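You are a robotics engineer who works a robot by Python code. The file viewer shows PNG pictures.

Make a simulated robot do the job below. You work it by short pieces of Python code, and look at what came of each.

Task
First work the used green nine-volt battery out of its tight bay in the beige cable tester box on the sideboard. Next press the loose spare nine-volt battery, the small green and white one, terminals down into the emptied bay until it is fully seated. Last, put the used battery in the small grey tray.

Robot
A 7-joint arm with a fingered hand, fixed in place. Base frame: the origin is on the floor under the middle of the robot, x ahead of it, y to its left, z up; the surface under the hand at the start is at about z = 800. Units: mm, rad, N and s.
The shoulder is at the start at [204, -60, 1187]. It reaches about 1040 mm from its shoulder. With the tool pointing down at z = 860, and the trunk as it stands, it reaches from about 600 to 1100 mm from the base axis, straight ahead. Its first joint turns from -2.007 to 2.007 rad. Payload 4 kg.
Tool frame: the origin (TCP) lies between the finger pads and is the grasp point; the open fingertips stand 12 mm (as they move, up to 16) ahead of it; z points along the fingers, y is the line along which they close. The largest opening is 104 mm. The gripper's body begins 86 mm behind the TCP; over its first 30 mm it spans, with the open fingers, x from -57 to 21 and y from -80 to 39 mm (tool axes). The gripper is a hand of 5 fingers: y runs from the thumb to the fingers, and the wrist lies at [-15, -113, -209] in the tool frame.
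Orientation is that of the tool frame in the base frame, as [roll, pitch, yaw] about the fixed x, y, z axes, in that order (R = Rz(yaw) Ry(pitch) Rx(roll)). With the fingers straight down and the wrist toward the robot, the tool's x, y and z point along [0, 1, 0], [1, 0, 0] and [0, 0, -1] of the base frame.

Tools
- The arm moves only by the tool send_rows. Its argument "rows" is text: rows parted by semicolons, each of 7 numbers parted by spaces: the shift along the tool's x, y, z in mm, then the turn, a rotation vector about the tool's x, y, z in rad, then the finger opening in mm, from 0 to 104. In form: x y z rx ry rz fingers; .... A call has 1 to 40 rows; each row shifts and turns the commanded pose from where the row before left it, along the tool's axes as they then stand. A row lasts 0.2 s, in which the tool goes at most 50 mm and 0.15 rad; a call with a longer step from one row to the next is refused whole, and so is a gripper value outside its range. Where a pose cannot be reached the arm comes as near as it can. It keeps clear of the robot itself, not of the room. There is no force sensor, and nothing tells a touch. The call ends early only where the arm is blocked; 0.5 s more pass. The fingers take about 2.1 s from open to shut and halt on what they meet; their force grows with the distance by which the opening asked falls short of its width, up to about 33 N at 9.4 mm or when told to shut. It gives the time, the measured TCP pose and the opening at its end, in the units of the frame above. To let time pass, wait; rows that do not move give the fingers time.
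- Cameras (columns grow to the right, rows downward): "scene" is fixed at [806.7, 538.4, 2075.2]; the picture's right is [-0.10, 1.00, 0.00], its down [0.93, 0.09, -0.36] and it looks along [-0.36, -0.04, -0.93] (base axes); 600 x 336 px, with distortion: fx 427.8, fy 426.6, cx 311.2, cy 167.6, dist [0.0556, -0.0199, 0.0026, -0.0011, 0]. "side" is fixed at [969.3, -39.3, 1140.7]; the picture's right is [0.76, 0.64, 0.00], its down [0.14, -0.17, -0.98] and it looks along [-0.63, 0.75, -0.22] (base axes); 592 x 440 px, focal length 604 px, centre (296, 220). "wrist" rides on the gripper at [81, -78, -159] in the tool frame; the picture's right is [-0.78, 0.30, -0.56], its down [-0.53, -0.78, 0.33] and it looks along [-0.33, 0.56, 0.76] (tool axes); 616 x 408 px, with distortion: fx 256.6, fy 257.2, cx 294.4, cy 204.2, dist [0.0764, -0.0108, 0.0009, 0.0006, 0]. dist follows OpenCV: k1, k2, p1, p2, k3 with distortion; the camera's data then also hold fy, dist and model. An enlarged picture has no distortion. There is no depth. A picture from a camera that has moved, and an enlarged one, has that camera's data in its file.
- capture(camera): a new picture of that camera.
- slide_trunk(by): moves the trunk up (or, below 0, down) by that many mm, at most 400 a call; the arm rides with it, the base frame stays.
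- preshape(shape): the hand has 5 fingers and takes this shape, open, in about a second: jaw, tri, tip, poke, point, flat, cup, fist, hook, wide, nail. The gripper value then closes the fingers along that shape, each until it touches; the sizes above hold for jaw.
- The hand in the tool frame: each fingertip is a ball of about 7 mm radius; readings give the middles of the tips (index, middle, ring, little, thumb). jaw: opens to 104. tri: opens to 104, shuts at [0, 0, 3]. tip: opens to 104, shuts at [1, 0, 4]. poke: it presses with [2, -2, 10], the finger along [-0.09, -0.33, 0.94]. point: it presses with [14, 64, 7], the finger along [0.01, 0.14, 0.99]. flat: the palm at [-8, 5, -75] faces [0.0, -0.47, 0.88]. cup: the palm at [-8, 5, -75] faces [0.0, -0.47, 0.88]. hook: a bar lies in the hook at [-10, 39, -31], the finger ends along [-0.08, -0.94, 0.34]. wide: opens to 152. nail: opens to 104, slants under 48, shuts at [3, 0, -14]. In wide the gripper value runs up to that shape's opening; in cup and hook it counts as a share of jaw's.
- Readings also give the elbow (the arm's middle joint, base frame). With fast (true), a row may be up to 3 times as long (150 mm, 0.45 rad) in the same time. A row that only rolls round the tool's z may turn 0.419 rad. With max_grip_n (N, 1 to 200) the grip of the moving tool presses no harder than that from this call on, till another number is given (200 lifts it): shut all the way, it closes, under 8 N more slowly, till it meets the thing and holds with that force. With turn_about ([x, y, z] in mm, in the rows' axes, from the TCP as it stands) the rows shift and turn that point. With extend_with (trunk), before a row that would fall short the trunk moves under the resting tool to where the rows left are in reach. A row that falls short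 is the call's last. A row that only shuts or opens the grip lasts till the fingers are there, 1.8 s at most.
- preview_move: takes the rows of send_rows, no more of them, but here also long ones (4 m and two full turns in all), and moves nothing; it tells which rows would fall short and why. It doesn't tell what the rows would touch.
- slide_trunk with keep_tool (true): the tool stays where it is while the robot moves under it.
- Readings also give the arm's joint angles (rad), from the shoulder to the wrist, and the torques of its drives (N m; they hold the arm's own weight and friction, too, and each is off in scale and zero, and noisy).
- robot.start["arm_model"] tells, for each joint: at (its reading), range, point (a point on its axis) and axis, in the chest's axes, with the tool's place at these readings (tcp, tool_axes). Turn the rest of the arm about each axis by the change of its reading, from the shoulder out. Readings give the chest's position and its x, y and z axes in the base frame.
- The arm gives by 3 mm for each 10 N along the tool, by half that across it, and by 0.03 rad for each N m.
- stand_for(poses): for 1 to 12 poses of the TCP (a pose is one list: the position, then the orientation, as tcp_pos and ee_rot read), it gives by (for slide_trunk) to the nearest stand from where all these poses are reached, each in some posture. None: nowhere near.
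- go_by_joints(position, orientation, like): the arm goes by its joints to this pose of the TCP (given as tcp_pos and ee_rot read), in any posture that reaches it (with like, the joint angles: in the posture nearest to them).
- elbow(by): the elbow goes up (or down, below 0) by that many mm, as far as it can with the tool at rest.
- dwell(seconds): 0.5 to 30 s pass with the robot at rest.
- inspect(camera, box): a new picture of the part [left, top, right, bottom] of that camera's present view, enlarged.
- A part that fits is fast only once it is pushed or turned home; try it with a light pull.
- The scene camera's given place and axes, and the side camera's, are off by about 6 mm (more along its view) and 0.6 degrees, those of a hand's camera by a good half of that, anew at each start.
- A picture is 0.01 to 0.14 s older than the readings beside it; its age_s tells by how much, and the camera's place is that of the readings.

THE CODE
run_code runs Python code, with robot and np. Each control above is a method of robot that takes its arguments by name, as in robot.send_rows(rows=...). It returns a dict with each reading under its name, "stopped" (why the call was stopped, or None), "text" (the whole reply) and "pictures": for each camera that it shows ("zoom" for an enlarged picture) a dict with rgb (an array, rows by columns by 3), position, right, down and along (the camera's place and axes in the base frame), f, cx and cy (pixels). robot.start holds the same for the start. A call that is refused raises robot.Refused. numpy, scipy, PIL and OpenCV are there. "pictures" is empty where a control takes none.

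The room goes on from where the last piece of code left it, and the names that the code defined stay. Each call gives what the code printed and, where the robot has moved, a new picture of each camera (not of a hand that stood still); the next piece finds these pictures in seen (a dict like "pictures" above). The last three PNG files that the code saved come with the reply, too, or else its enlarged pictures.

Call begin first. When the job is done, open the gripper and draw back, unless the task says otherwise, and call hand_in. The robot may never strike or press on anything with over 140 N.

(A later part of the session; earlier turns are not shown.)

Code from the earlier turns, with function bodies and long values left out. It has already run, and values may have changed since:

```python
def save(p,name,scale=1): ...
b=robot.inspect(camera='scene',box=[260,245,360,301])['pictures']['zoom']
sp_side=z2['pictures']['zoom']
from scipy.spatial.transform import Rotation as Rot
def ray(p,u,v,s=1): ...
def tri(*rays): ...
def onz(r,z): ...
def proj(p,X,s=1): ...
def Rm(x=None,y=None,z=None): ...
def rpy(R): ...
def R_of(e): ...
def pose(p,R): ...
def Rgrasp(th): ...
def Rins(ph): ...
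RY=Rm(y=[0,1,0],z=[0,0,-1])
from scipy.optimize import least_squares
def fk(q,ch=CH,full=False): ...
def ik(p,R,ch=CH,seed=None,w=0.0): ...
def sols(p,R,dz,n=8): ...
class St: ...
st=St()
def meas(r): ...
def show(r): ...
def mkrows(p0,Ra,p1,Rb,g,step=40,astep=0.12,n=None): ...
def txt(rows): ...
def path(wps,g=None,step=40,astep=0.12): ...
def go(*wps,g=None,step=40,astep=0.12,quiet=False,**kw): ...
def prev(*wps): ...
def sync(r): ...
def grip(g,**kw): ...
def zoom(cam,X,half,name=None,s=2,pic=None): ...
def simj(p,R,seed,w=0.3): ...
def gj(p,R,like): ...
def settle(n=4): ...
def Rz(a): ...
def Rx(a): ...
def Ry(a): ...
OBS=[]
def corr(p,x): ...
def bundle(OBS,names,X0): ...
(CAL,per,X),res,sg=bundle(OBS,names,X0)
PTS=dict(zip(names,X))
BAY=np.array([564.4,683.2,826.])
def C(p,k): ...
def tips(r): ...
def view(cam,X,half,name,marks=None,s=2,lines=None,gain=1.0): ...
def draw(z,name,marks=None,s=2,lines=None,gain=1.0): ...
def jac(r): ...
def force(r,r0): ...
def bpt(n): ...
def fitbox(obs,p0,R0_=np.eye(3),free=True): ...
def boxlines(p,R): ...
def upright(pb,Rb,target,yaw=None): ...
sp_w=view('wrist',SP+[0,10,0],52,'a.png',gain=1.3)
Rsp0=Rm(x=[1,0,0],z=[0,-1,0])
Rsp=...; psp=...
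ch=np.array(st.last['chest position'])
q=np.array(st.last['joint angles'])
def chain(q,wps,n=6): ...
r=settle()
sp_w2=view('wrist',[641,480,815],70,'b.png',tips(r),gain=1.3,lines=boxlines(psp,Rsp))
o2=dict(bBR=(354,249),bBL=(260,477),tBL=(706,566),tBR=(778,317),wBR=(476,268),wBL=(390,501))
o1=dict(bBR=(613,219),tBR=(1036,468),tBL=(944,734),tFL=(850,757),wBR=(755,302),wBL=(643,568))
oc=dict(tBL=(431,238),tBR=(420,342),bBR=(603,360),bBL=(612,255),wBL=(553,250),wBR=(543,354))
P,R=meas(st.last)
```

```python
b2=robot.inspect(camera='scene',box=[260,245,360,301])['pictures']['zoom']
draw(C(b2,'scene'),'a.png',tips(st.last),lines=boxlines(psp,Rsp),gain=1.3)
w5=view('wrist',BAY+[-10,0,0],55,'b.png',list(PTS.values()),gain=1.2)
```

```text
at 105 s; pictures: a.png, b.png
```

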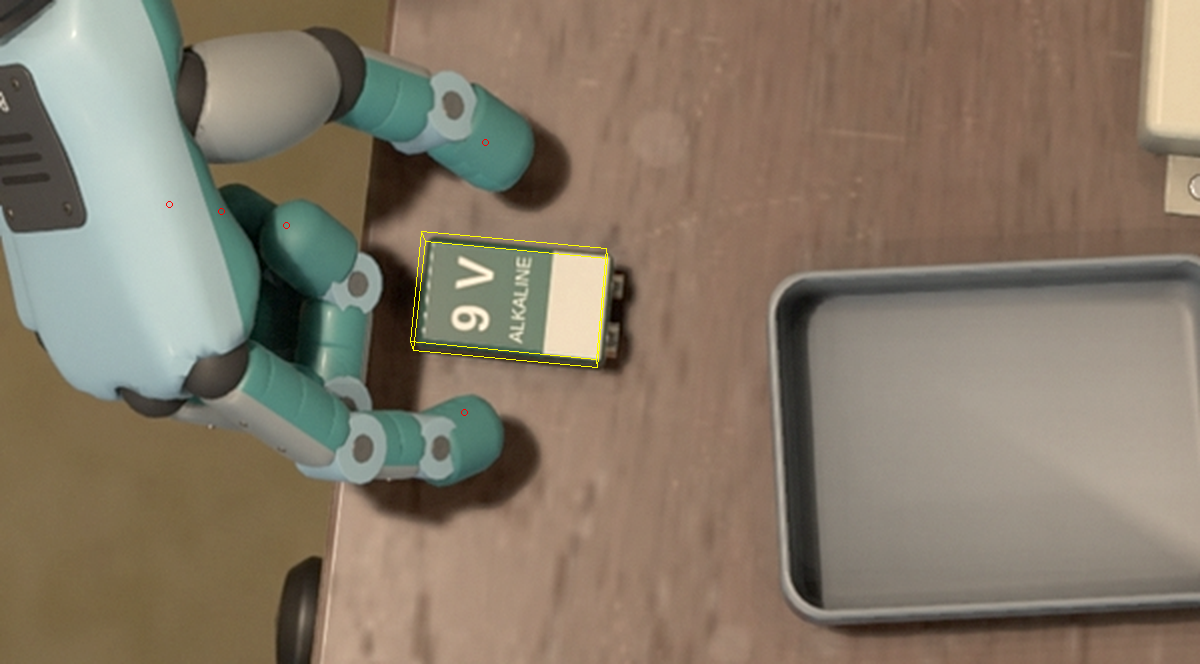

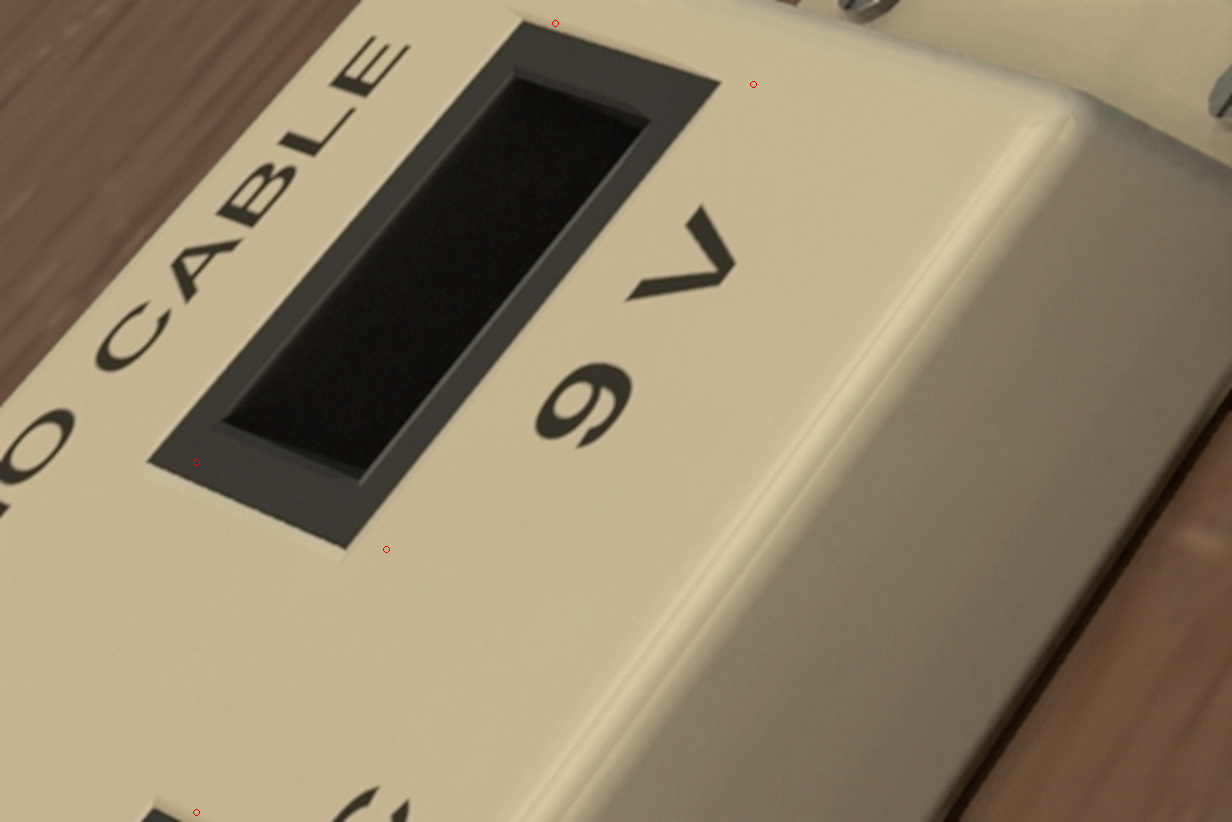

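```python
CAL0={k:v.copy() for k,v in CAL.items()}
def raw(z,k): return corr(z,-CAL0[k])
pre=lambda o:{'s'+k:v for k,v in o.items() if k!='tFL'}
OBS2=OBS+[('wrist',raw(w5,'wrist'),2,dict(fBR=(523,20),fFR=(721,82),fFL=(346,549),fBL=(147,461))),
 ('wrist',raw(sp_w,'wrist'),2,pre({**o1,'bBL':(490,492)})),('wrist',raw(sp_w2,'wrist'),2,pre(o2)),('scene',b,2,pre(oc)),
 ('side',sp_side,1,dict(stBL=(136,226),stBR=(248,265),sbBR=(375,178),sbBL=(265,140),swBL=(227,165),swBR=(338,203)))]
def bundle(OBS,names,X0,sp=.4,sr=.0015):
    nw=len(OBS)
    def unpack(x): return dict(wrist=x[:6],side=x[6:12],scene=x[12:18]),x[18:18+6*nw].reshape(-1,6),x[18+6*nw:].reshape(-1,3)
    def f(x):
        cal,per,X=unpack(x);res=[]
        for i,(k,p,s,ob) in enumerate(OBS):
            q=corr(p,cal[k]+(per[i] if k=='wrist' else 0))
            for n,uv in ob.items(): res+=list((proj(q,X[names.index(n)],s)-uv)/(1.5 if n[0]!='s' else 3))
        res+=list(cal['wrist']/np.r_[[2.5]*3,[.005]*3])+list(cal['side']/np.r_[4,4,8,[.008]*3])+list(cal['scene']/np.r_[4,4,8,[.008]*3])
        res+=list((per/np.r_[[sp]*3,[sr]*3]).ravel())
        return np.array(res)
    r=least_squares(f,np.r_[np.zeros(18+6*nw),X0.ravel()],x_scale='jac')
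    cov=np.linalg.inv(r.jac.T@r.jac)
    return unpack(r.x),r,unpack(np.sqrt(np.diag(cov)))
names=sorted({k for o in OBS2 for k in o[3]})
X0=np.array([tri(*[ray(p,*ob[n],s) for k,p,s,ob in OBS2 if n in ob])[0] for n in names])
(CAL2,per,X),res,sg=bundle(OBS2,names,X0,.7,.002)
print(res.cost,len(res.fun))
for k in CAL2: print(k,CAL2[k][:3],np.degrees(CAL2[k][3:]),sg[0][k][:3])
for o,pp in zip(OBS2,per):
    if o[0]=='wrist': print(pp[:3],np.degrees(pp[3:]))
for n,x,s in zip(names,X,sg[2]): print(n,x,s)
```

```text
23.670586760292558 308
wrist [-0.61 -2.17 -4.4 ] [ 0.04 -0.08  0.18] [0.92 0.95 1.44]
side [ 0.76 -0.76 -0.27] [0.11 0.14 0.02] [2.32 2.79 3.23]
scene [-0.84  0.46  4.11] [-0.18 -0.45  0.  ] [3.7  3.68 4.53]
[ 0.2  -0.19 -0.82] [ 0.01  0.   -0.01]
[0.27 0.24 0.39] [-0.03  0.04  0.02]
[-0.43 -0.06  0.28] [-0.01 -0.04  0.06]
[-0.13  0.12 -0.14] [-0.01 -0.02 -0.02]
[-0.17  0.06  0.09] [ 0.   -0.02 -0.03]
[-0.23 -0.65  0.05] [ 0.07 -0.02  0.02]
[ 0.44  0.31 -0.2 ] [-0.03  0.04 -0.01]
aBL [447.86 668.48 829.83] [0.69 0.78 1.36]
aBR [468.18 668.32 830.18] [0.63 0.73 1.31]
aFL [447.9  655.65 829.89] [0.69 0.78 1.35]
aFR [468.31 655.28 830.11] [0.62 0.71 1.29]
amber [528.4  706.75 830.74] [0.62 0.77 1.27]
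cBL [512.41 667.41 830.16] [0.57 0.69 1.23]
cBR [529.06 667.41 830.32] [0.56 0.68 1.22]
cFL [512.43 656.64 830.24] [0.56 0.67 1.22]
cFR [529.27 656.64 830.35] [0.55 0.66 1.2 ]
fBL [545.91 694.92 830.46] [0.59 0.75 1.23]
fBR [581.04 695.23 830.47] [0.6  0.75 1.23]
fFL [546.01 668.89 830.5 ] [0.56 0.68 1.19]
fFR [581.1  669.15 830.58] [0.56 0.68 1.18]
green [451.88 690.57 830.42] [0.71 0.83 1.38]
red [501.62 690.78 830.57] [0.61 0.74 1.28]
sbBL [627.97 509.29 817.17] [0.66 0.64 1.13]
sbBR [652.65 509.51 817.  ] [0.7  0.66 1.14]
stBL [628.33 465.63 817.04] [0.69 0.72 1.16]
stBR [652.65 465.77 817.03] [0.74 0.73 1.16]
swBL [628.21 495.56 817.64] [0.67 0.66 1.13]
swBR [652.47 495.73 817.61] [0.71 0.68 1.14]
at 105 s; pictures: none, as the robot has not moved
```

```python
CAL=CAL2; PTS={n:x for n,x in zip(names,X) if n[0]!='s'}
BAY=np.mean([PTS[n] for n in('fBL','fBR','fFL','fFR')],0); print(BAY)
psp=np.array([640.3,509.8,808.7]); Rsp=Rz(0.4)@Rsp0
r=go(([641,480.5,820],Rins(50)),step=5); base=settle(2)
r=go(([641,480.5,815],Rins(50)),step=3); r=settle(2); print(force(r,base))
print(tips(r))
_=view('side',[660,480,810],49,'a.png',tips(r),gain=1.5)
_=view('wrist',[641,480,812],60,'b.png',tips(r),gain=1.3,lines=boxlines(psp,Rsp))
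_=view('scene',[641,480,812],50,'c.png',tips(r),gain=1.3,lines=boxlines(psp,Rsp))
```

```text
[563.52 682.05 830.5 ]
t 105.6 pos [640.4, 479.0, 818.6] rot [-3.135, -0.872, 1.567] g 47.4 stop None 
  q [-1.475, 0.852, -0.709, 2.1, -0.201, -0.702, 1.78] tq [1.99, -16.19, -4.91, -6.37, 0.58, -1.08, 0.11] chest [240.8, 1.0, 986.3]
  err [-0.6 -1.5 -1.4] [-0.04  0.24  0.07]
settled [640.4 479.2 818.5] err [-0.6 -1.3 -1.5] [-0.04  0.24  0.07] g 47.4
t 106.8 pos [641.6, 481.3, 815.2] rot [-3.135, -0.872, 1.567] g 47.4 stop None 
  q [-1.471, 0.862, -0.703, 2.096, -0.195, -0.709, 1.778] tq [1.72, -16.05, -4.59, -6.73, 0.61, -1.11, -0.02] chest [240.8, 1.0, 986.3]
  err [0.6 0.8 0.2] [-0.04  0.24  0.07]
settled [641.7 481.4 815. ] err [0.7 0.9 0. ] [-0.04  0.24  0.07] g 47.4
[-0.74 -0.97  0.01]
[[673.18 484.97 811.77]
 [637.75 439.66 837.94]
 [635.04 423.43 831.08]
 [634.34 410.47 827.47]
 [609.79 482.88 813.99]]
at 107 s; pictures: scene, wrist, side, a.png, b.png, c.png
```

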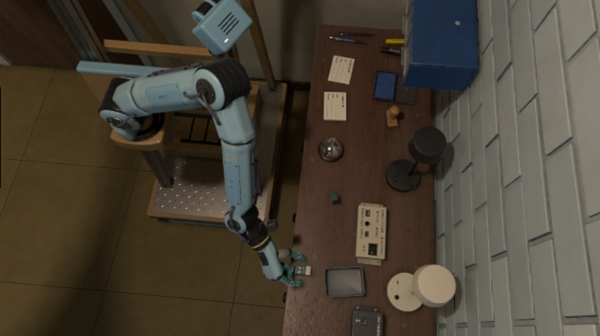

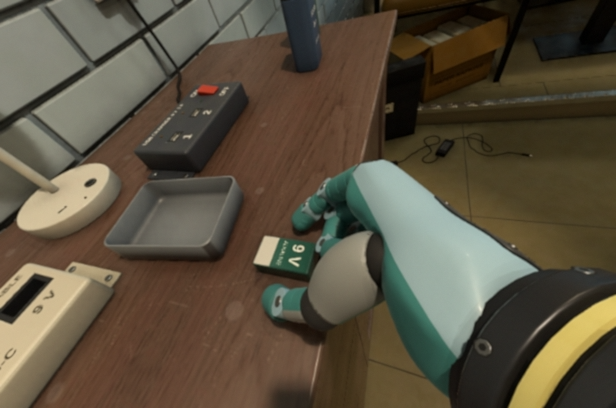

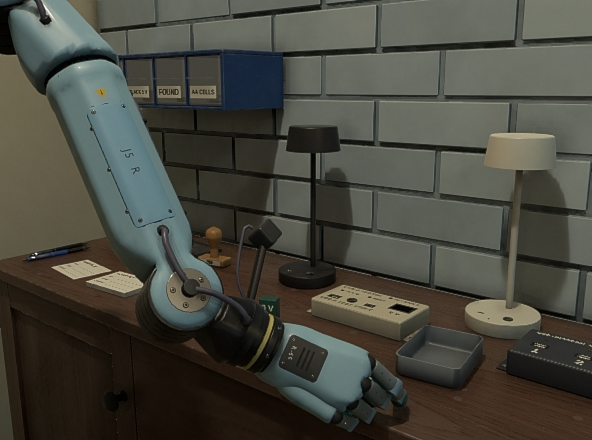

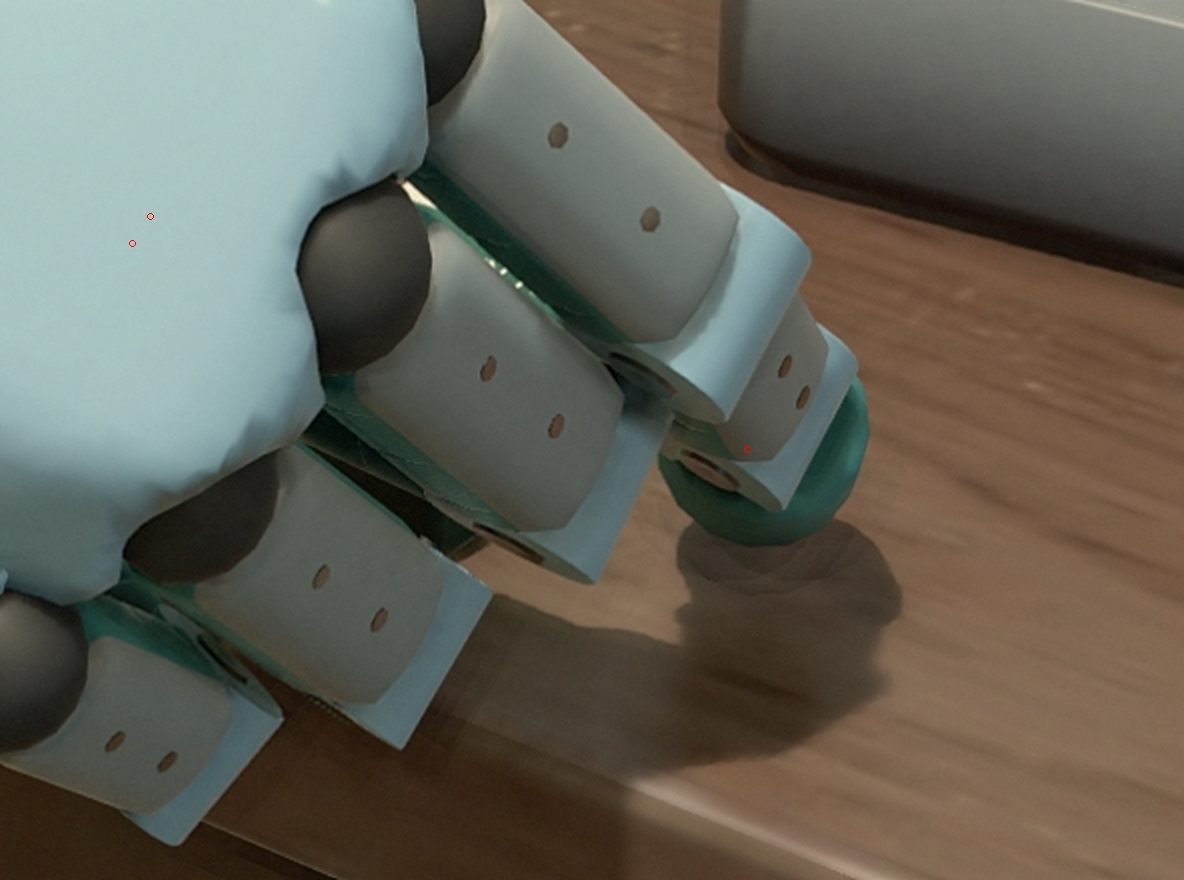

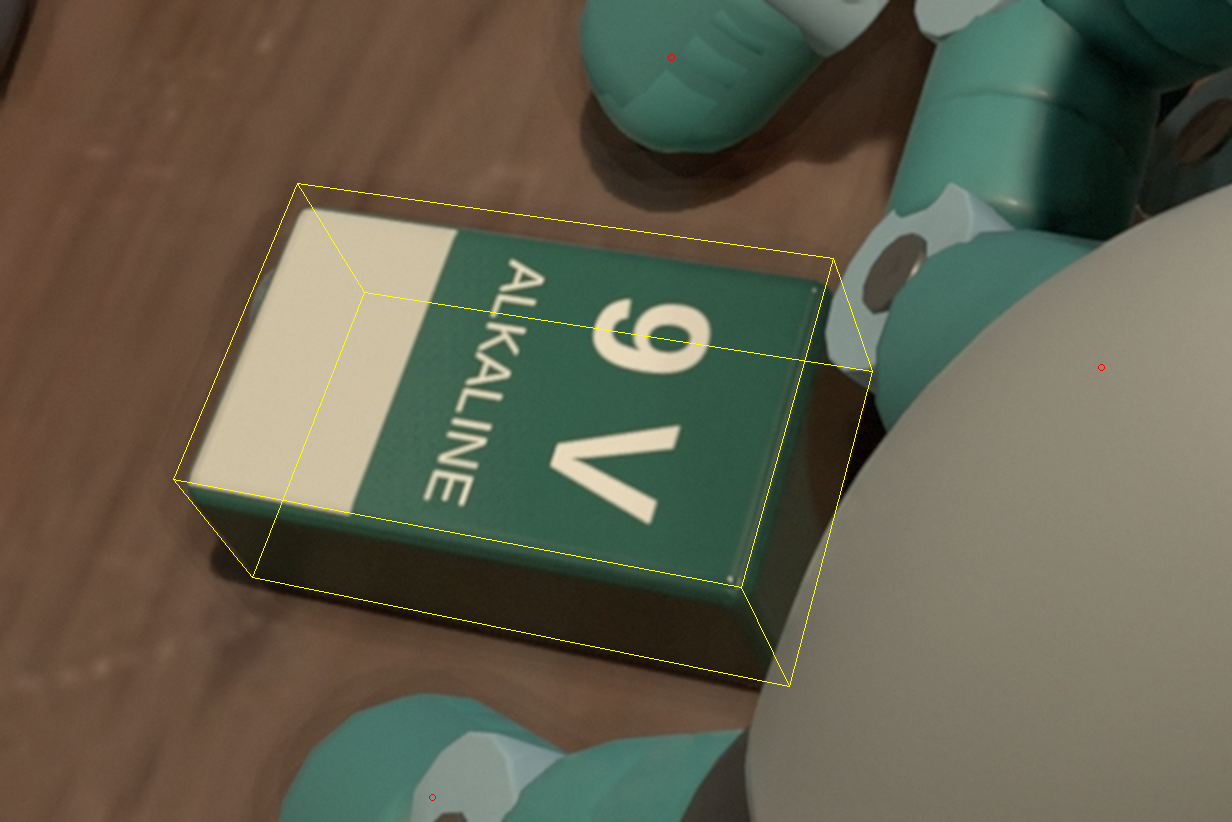

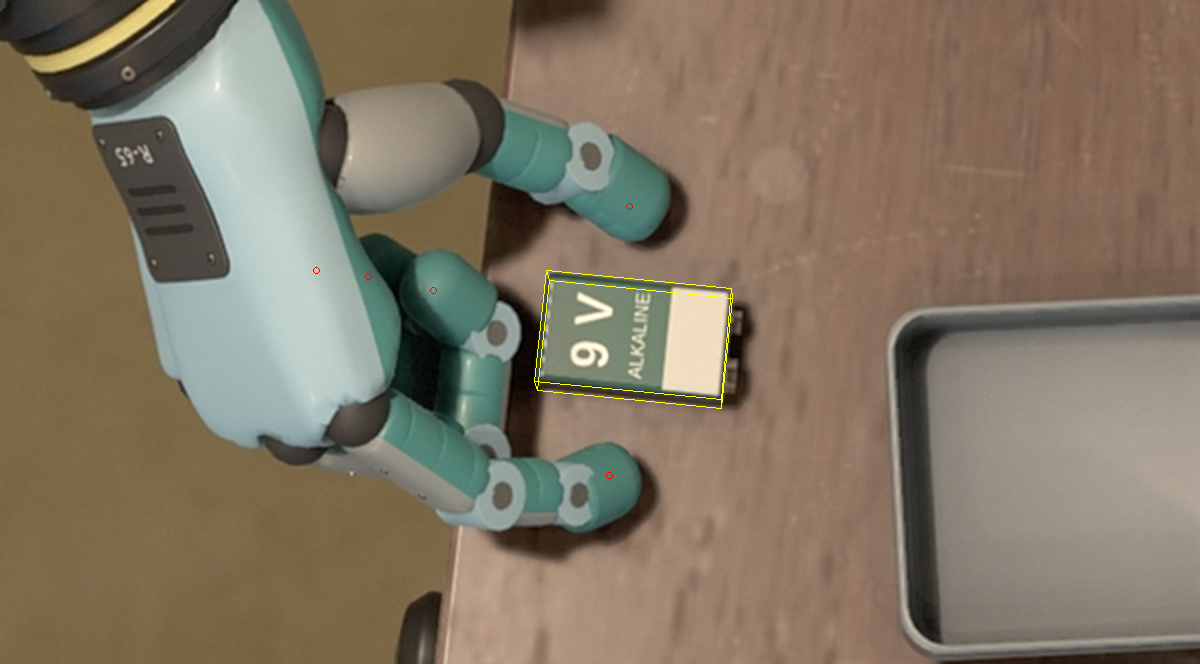

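```python
r=go(([640,480,813.2],Rins(50)),quiet=True); r=settle(2); print(force(r,base))
r=grip(32); r=grip(22); r=settle(3); print(tips(r))
_=view('wrist',[641,480,812],60,'b.png',tips(r),gain=1.3,lines=boxlines(psp,Rsp))
_=view('scene',[641,480,812],50,'c.png',tips(r),gain=1.3,lines=boxlines(psp,Rsp))
```

```text
settled [639.5 478.5 813.7] err [-0.5 -1.5  0.5] [-0.04  0.24  0.07] g 47.4
[-1.12 -1.71  0.88]
grip 32 -> 32.4 [[0.0, 22.9, 4.6], [-9.3, -4.1, -46.7], [-25.0, -6.8, -54.7], [-37.6, -8.6, -61.1], [0.8, -24.2, 2.6]] [639.6, 478.5, 813.8] None
grip 22 -> 23.3 [[1.5, 17.6, 4.1], [-9.6, -3.3, -54.0], [-24.9, -6.3, -62.7], [-36.5, -8.3, -69.0], [0.0, -17.7, 2.7]] [639.6, 478.5, 813.7] None
settled [639.6 478.5 813.7] err [-0.4 -1.5  0.5] [-0.04  0.24  0.07] g 23.1
[[658.09 482.75 811.5 ]
 [638.19 427.78 844.44]
 [636.28 412.99 836.49]
 [633.77 401.31 830.38]
 [619.79 479.86 811.7 ]]
at 112 s; pictures: scene, wrist, side, b.png, c.png
```

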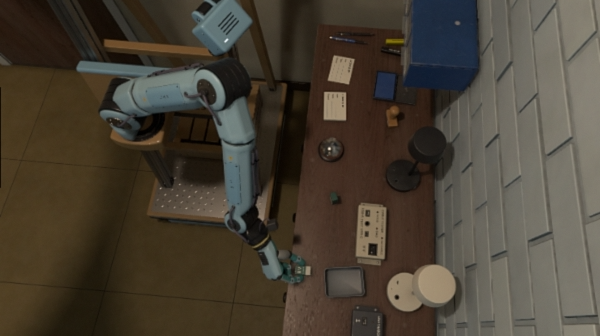

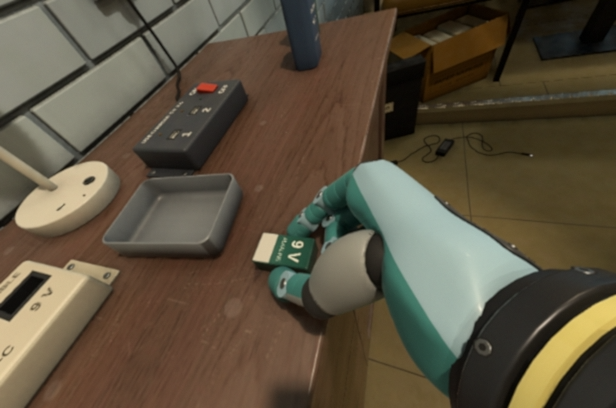

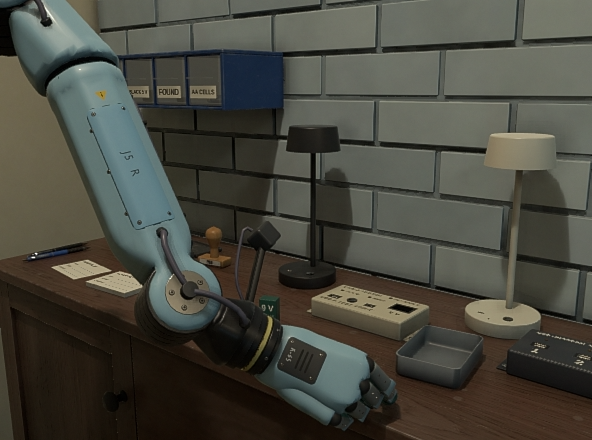

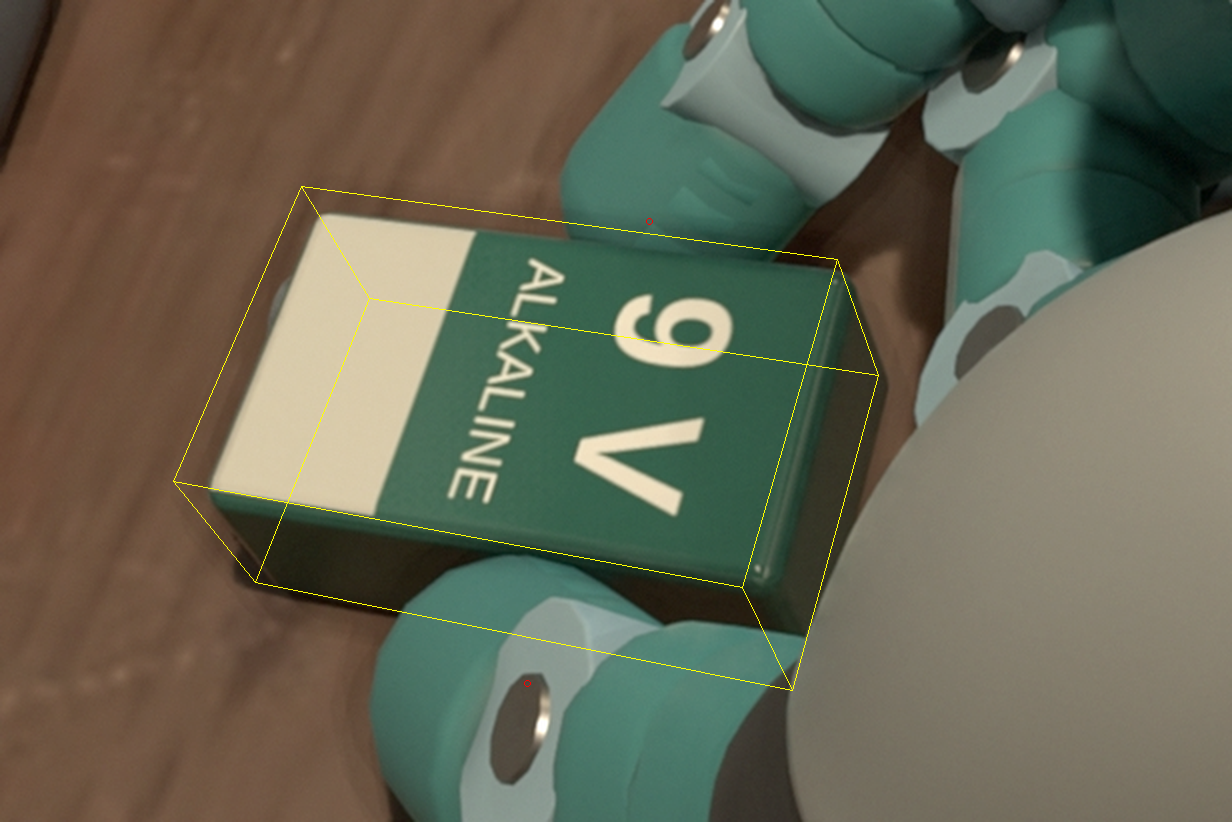

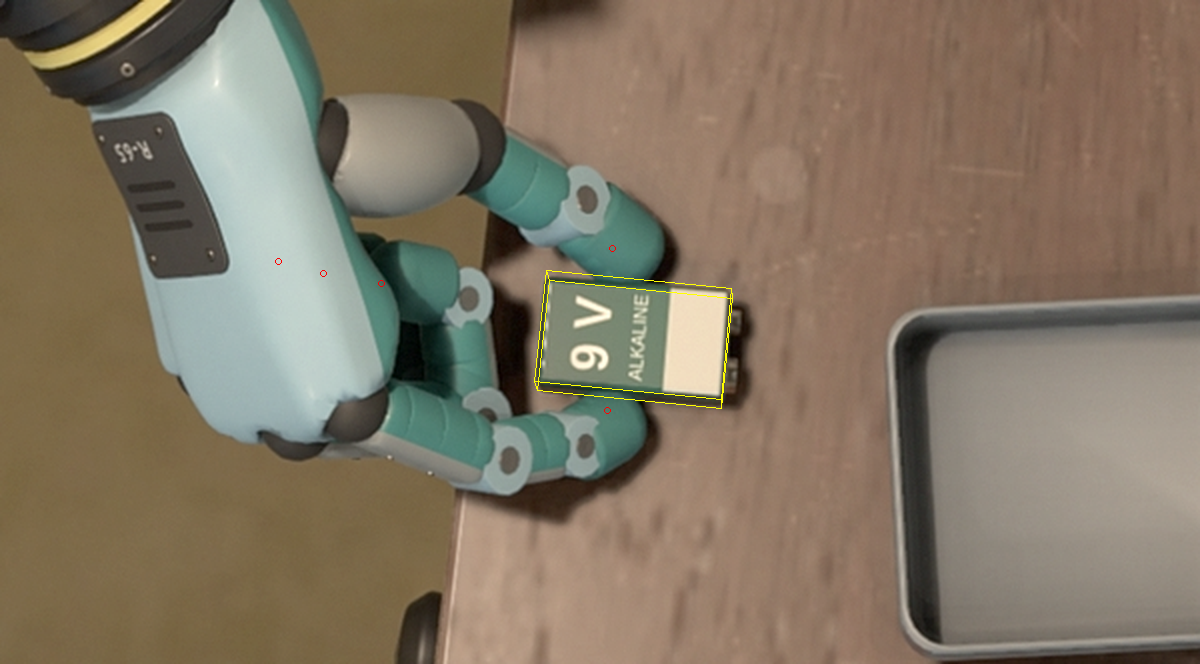

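```python
P,R=meas(st.last); inh=(R.T@(psp+[.5,-.5,0]-P),R.T@Rz(-1)@Rsp)
def held(): P,R=meas(st.last); return P+R@inh[0],R@inh[1]
r=go((st.p+[0,3,15],None),step=4); r=settle(2)
_=view('wrist',meas(r)[0],60,'b.png',tips(r),gain=1.3,lines=boxlines(*held()))
prev(([620,500,870],Rins(50)),([590,515,880],Rz(35)@Rins(5)),([580,520,870],Rz(70)@Rins(-40)),([580,520,830],Rz(70)@Rins(-40)))
```

```text
t 113.6 pos [640.2, 482.2, 827.7] rot [-3.135, -0.872, 1.567] g 22.2 stop None 
  q [-1.477, 0.831, -0.705, 2.094, -0.202, -0.679, 1.77] tq [2.19, -17.26, -4.81, -7.14, 0.5, -1.02, 0.07] chest [240.8, 1.0, 986.3]
  err [ 0.2 -0.8 -0.5] [-0.04  0.24  0.07]
settled [640.2 482.2 827.7] err [ 0.2 -0.8 -0.5] [-0.04  0.24  0.07] g 23.6
every row is in reach
fingertips at the last pose, as now bent (base frame): [[589.0, 537.0, 827.0], [553.0, 525.0, 876.0], [560.0, 521.0, 892.0], [564.0, 518.0, 904.0], [576.0, 501.0, 828.0]]
at 115 s; pictures: scene, wrist, side, b.png
```

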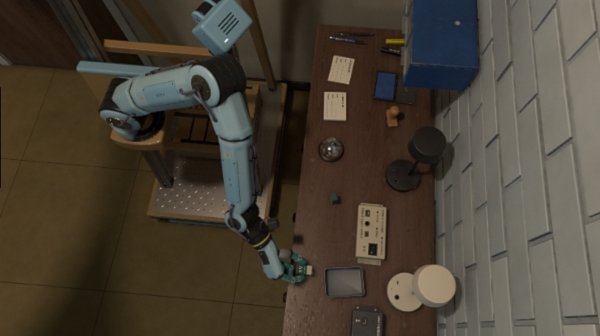

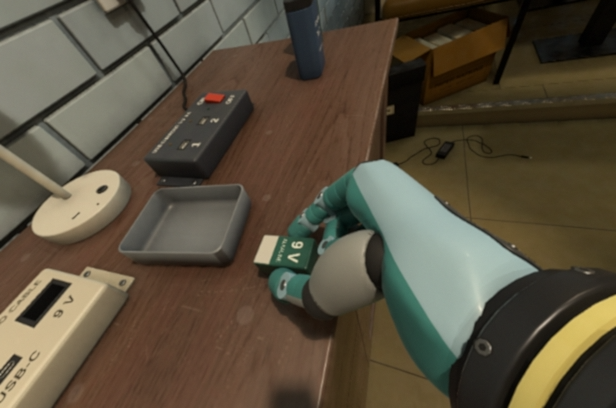

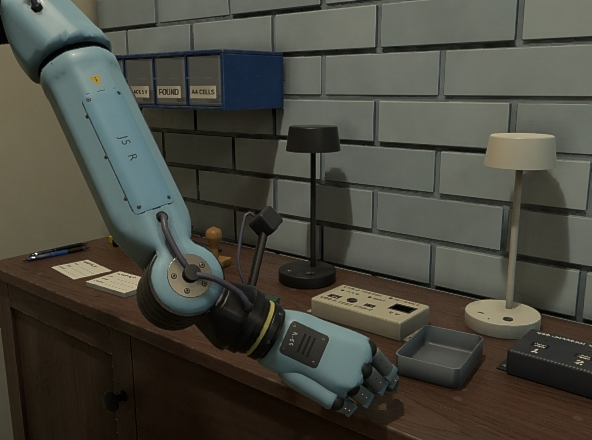

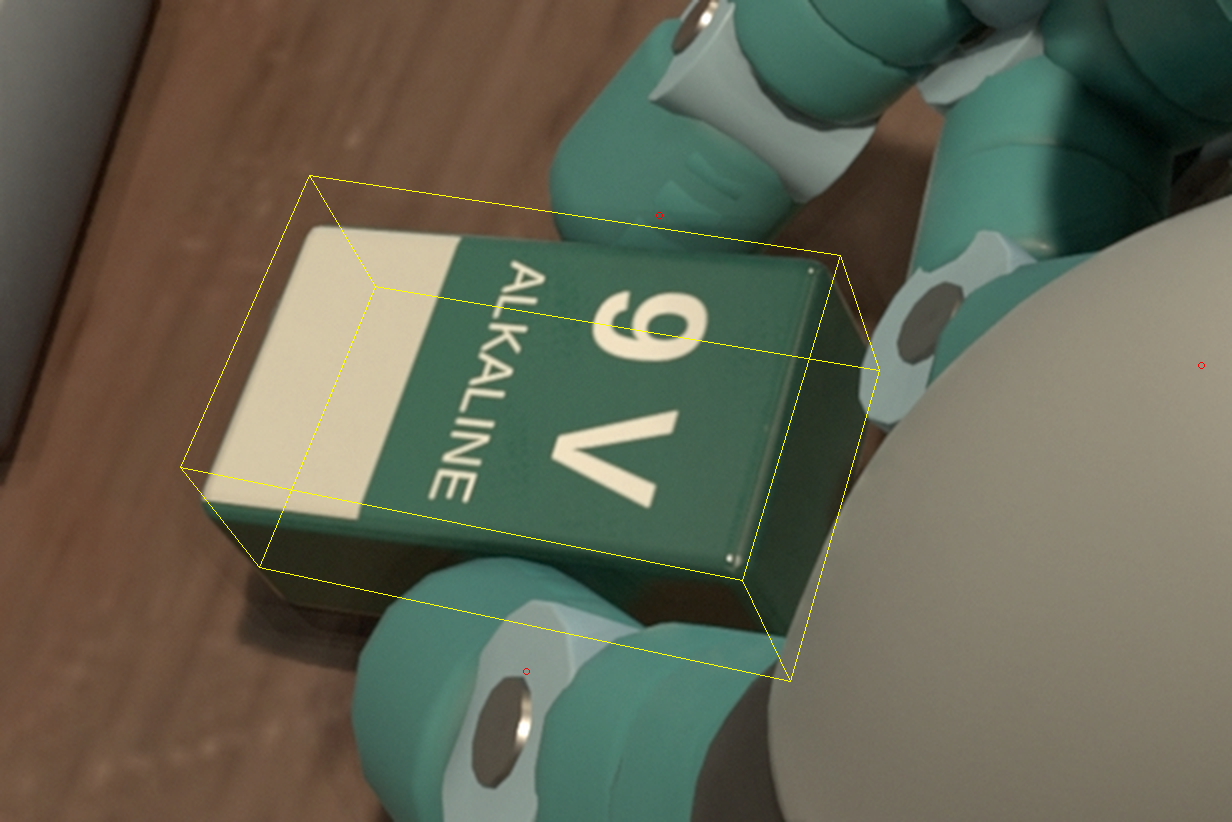

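```python
r=go(([590,505,850],Rins(45)),step=10,astep=.06)
r=go(([570,520,850],Rins(0)),step=10,astep=.06); r=settle(3); print(r['fingertips'])
h_w=view('wrist',meas(r)[0],60,'b.png',gain=1.3,lines=boxlines(*held()))
h_s=view('side',meas(r)[0]+[0,0,-10],49,'a.png',gain=1.5,lines=boxlines(*held()))
```

```text
t 116.5 pos [591.7, 503.8, 849.9] rot [3.138, -0.784, 1.572] g 24.7 stop None 
  q [-1.552, 0.714, -0.639, 2.101, -0.003, -0.482, 1.518] tq [-5.74, -17.74, -3.03, -8.81, 0.41, -1.06, 0.07] chest [241.5, 1.8, 987.7]
  err [ 1.7 -1.2 -0.1] [-0.08 -0.15 -0.08]
t 121.5 pos [570.7, 520.0, 849.5] rot [-3.141, 0.0, 1.569] g 22.6 stop None 
  q [-1.127, 0.698, 0.113, 1.627, 2.154, -0.838, -1.236] tq [2.04, -18.51, 1.39, -11.63, -0.19, -0.46, 0.08] chest [240.9, 0.6, 987.7]
  err [ 0.7  0.  -0.5] [ 0.    0.03 -0.1 ]
settled [570.7 520.1 849.5] err [ 0.7  0.1 -0.5] [ 0.11  0.03 -0.1 ] g 23.8
[[0.0, 18.5, 4.6], [-7.9, -4.4, -53.2], [-25.8, -6.2, -60.5], [-36.2, -6.8, -66.4], [-0.7, -19.8, 2.4]]
at 123 s; pictures: scene, wrist, side, b.png, a.png
```

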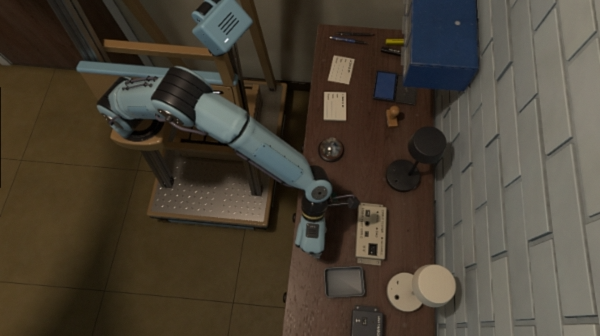

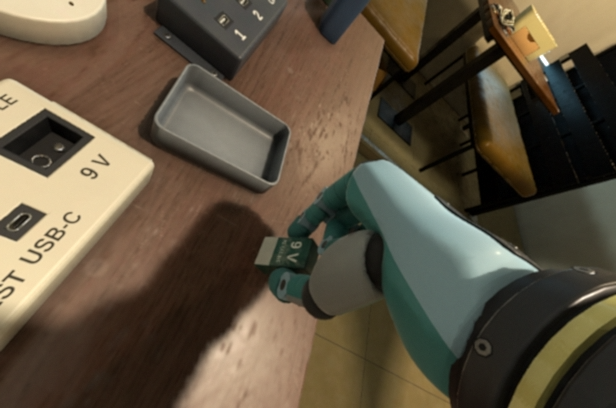

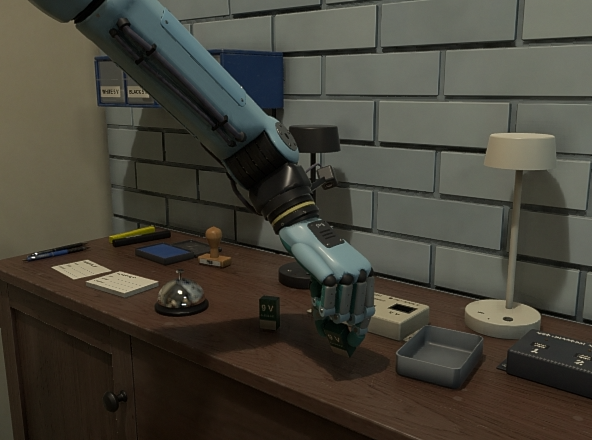

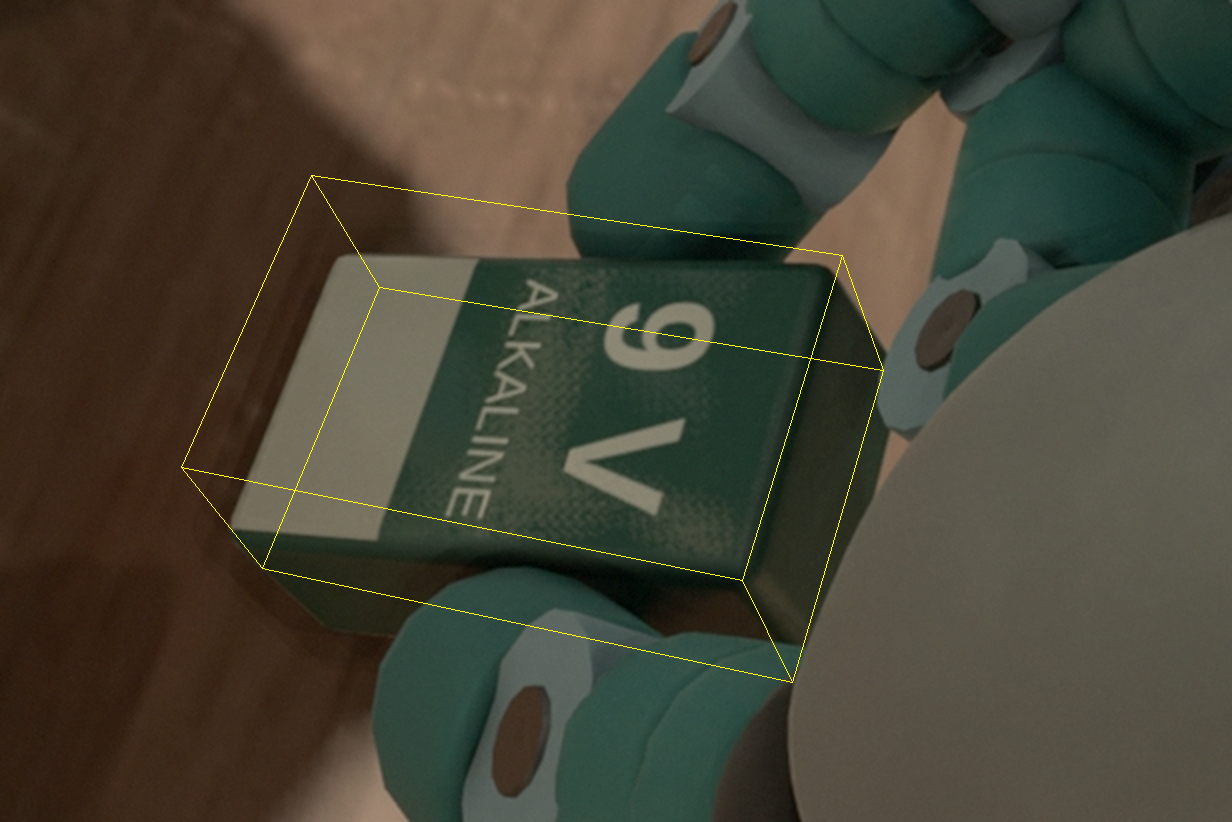

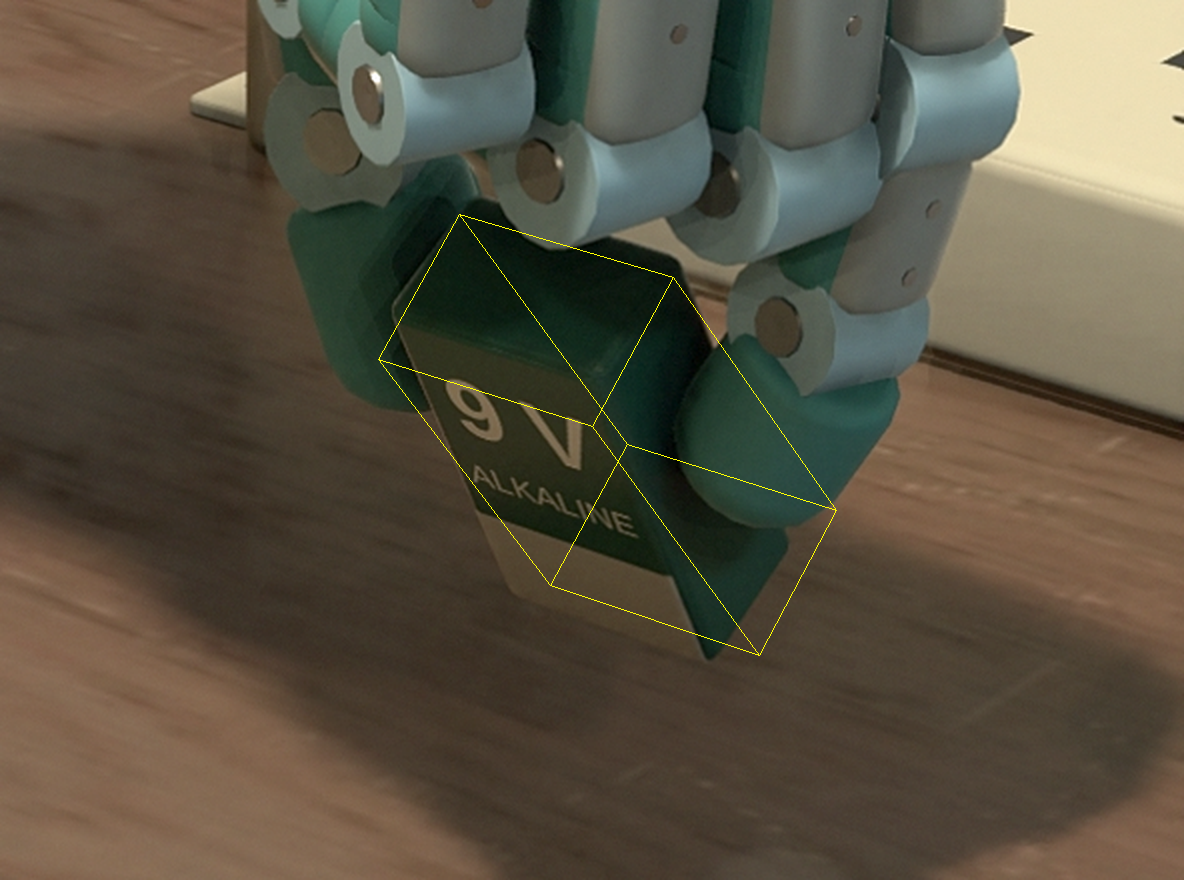

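```python
pb,Rb=fitbox([(h_s,dict(tFL=(392,312),tFR=(598,376),tBR=(680,258),bFR=(709,660),bBR=(789,541),bFL=(514,594),wFL=(478,510),wFR=(671,578))),
 (h_w,dict(bBR=(340,256),bBL=(232,530),tBR=(828,267),tBL=(748,572),wBR=(477,260),wBL=(378,541),bFL=(325,628)))],*held())
P,R=meas(st.last); inh=(R.T@(pb-P),R.T@Rb); print(inh)
for yaw in (45,60,75):
    p1,R1=upright(pb,Rb,[575,525,810],yaw); print(yaw,p1,'cam',p1+R1@[81,-78,-159],'wrist',p1+R1@[-15,-113,-209])
    prev((p1+[0,0,20],R1),(p1,R1))
```

```text
pos [569.99 530.44 821.34] axis [ 0.02 -0.5   0.86] tilt 30.2 yaw 0.6 rms 3.7 offs [ 0.38  0.71  0.5  -0.38 -0.71 -0.5 ]
(array([10.29, -0.71, 28.18]), array([[ 0.01,  0.87, -0.5 ],
       [ 1.  , -0.  ,  0.02],
       [ 0.02, -0.5 , -0.86]]))
45 [571.31 528.71 839.55] cam [408.65 578.01 934.61] wrist [ 423.31  510.71 1025.14]
every row is in reach
fingertips at the last pose, as now bent (base frame): [[587.0, 540.0, 837.0], [555.0, 539.0, 889.0], [561.0, 529.0, 904.0], [565.0, 524.0, 914.0], [560.0, 514.0, 836.0]]
60 [570.48 527.62 839.55] cam [400.6  533.14 934.61] wrist [ 432.18  471.93 1025.14]
every row is in reach
fingertips at the last pose, as now bent (base frame): [[582.0, 542.0, 836.0], [552.0, 533.0, 889.0], [561.0, 525.0, 904.0], [566.0, 521.0, 914.0], [564.0, 511.0, 836.0]]
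75 [569.95 526.36 839.55] cam [404.43 487.73 934.61] wrist [ 450.78  436.77 1025.14]
every row is in reach
fingertips at the last pose, as now bent (base frame): [[578.0, 543.0, 837.0], [551.0, 526.0, 889.0], [561.0, 521.0, 904.0], [567.0, 518.0, 914.0], [568.0, 508.0, 836.0]]
at 123 s; pictures: scene, wrist, side
```

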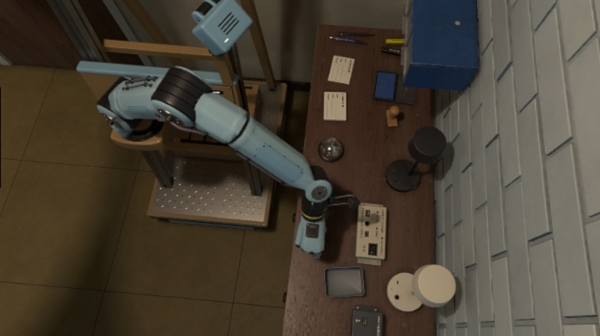

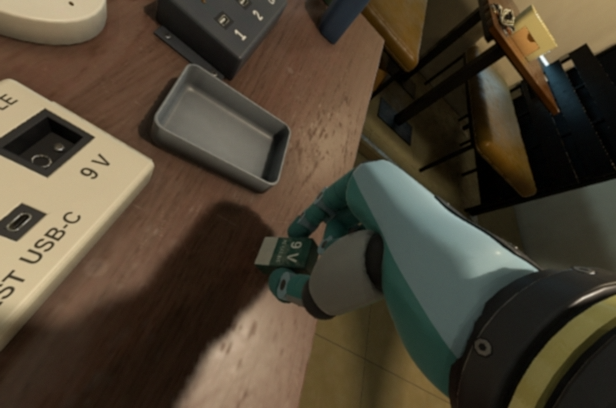

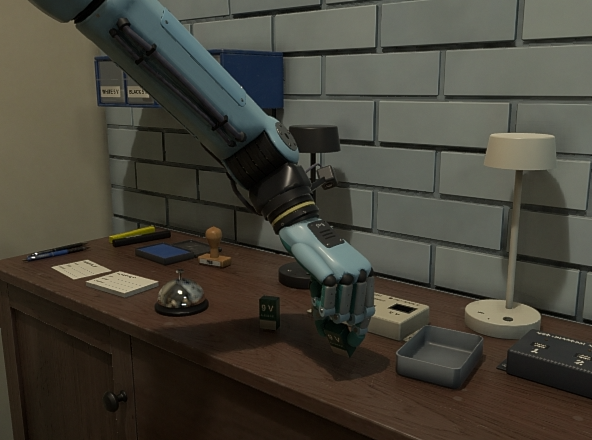

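```python
p1,R1=upright(pb,Rb,[575,525,813],30); print(p1,'cam',p1+R1@[81,-78,-159],'wrist',p1+R1@[-15,-113,-209])
rows,_,_,_=path([(p1+[0,0,12],R1),(p1,R1)]); pv=robot.preview_move(rows=txt(rows))['text']; print(pv)
if 'every row is in reach' in pv:
    r=go((p1+[0,0,12],R1),(p1,R1),step=6,astep=.06); r=settle(3); print(r['fingertips'])
    h_w=view('wrist',meas(r)[0],60,'b.png',gain=1.3,lines=boxlines(*held()))
    h_s=view('side',meas(r)[0]+[0,0,-10],49,'a.png',gain=1.5,lines=boxlines(*held()))
```

```text
[572.39 529.53 842.55] cam [428.03 619.25 937.61] wrist [ 424.78  550.45 1028.14]
every row is in reach
fingertips at the last pose, as now bent (base frame): [[590.0, 537.0, 839.0], [559.0, 544.0, 892.0], [563.0, 533.0, 907.0], [565.0, 527.0, 917.0], [558.0, 519.0, 839.0]]
t 126.3 pos [573.7, 529.1, 840.3] rot [3.111, 0.523, 2.074] g 23.7 stop None 
  q [-1.192, 0.805, 0.133, 1.513, 1.972, -1.009, -1.789] tq [1.43, -20.11, 1.16, -10.77, -0.43, -0.42, 0.21] chest [240.9, 0.7, 987.8]
  err [ 1.31 -0.43 -2.25] [ 0.18 -0.07 -0.24]
settled [573.6 529.1 840.2] err [ 1.21 -0.43 -2.35] [ 0.18 -0.07 -0.35] g 23.7
[[0.0, 18.5, 4.6], [-7.6, -3.2, -57.2], [-25.3, -5.4, -63.4], [-37.2, -6.1, -68.2], [-0.7, -19.8, 2.4]]
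at 127 s; pictures: scene, wrist, side, b.png, a.png
```

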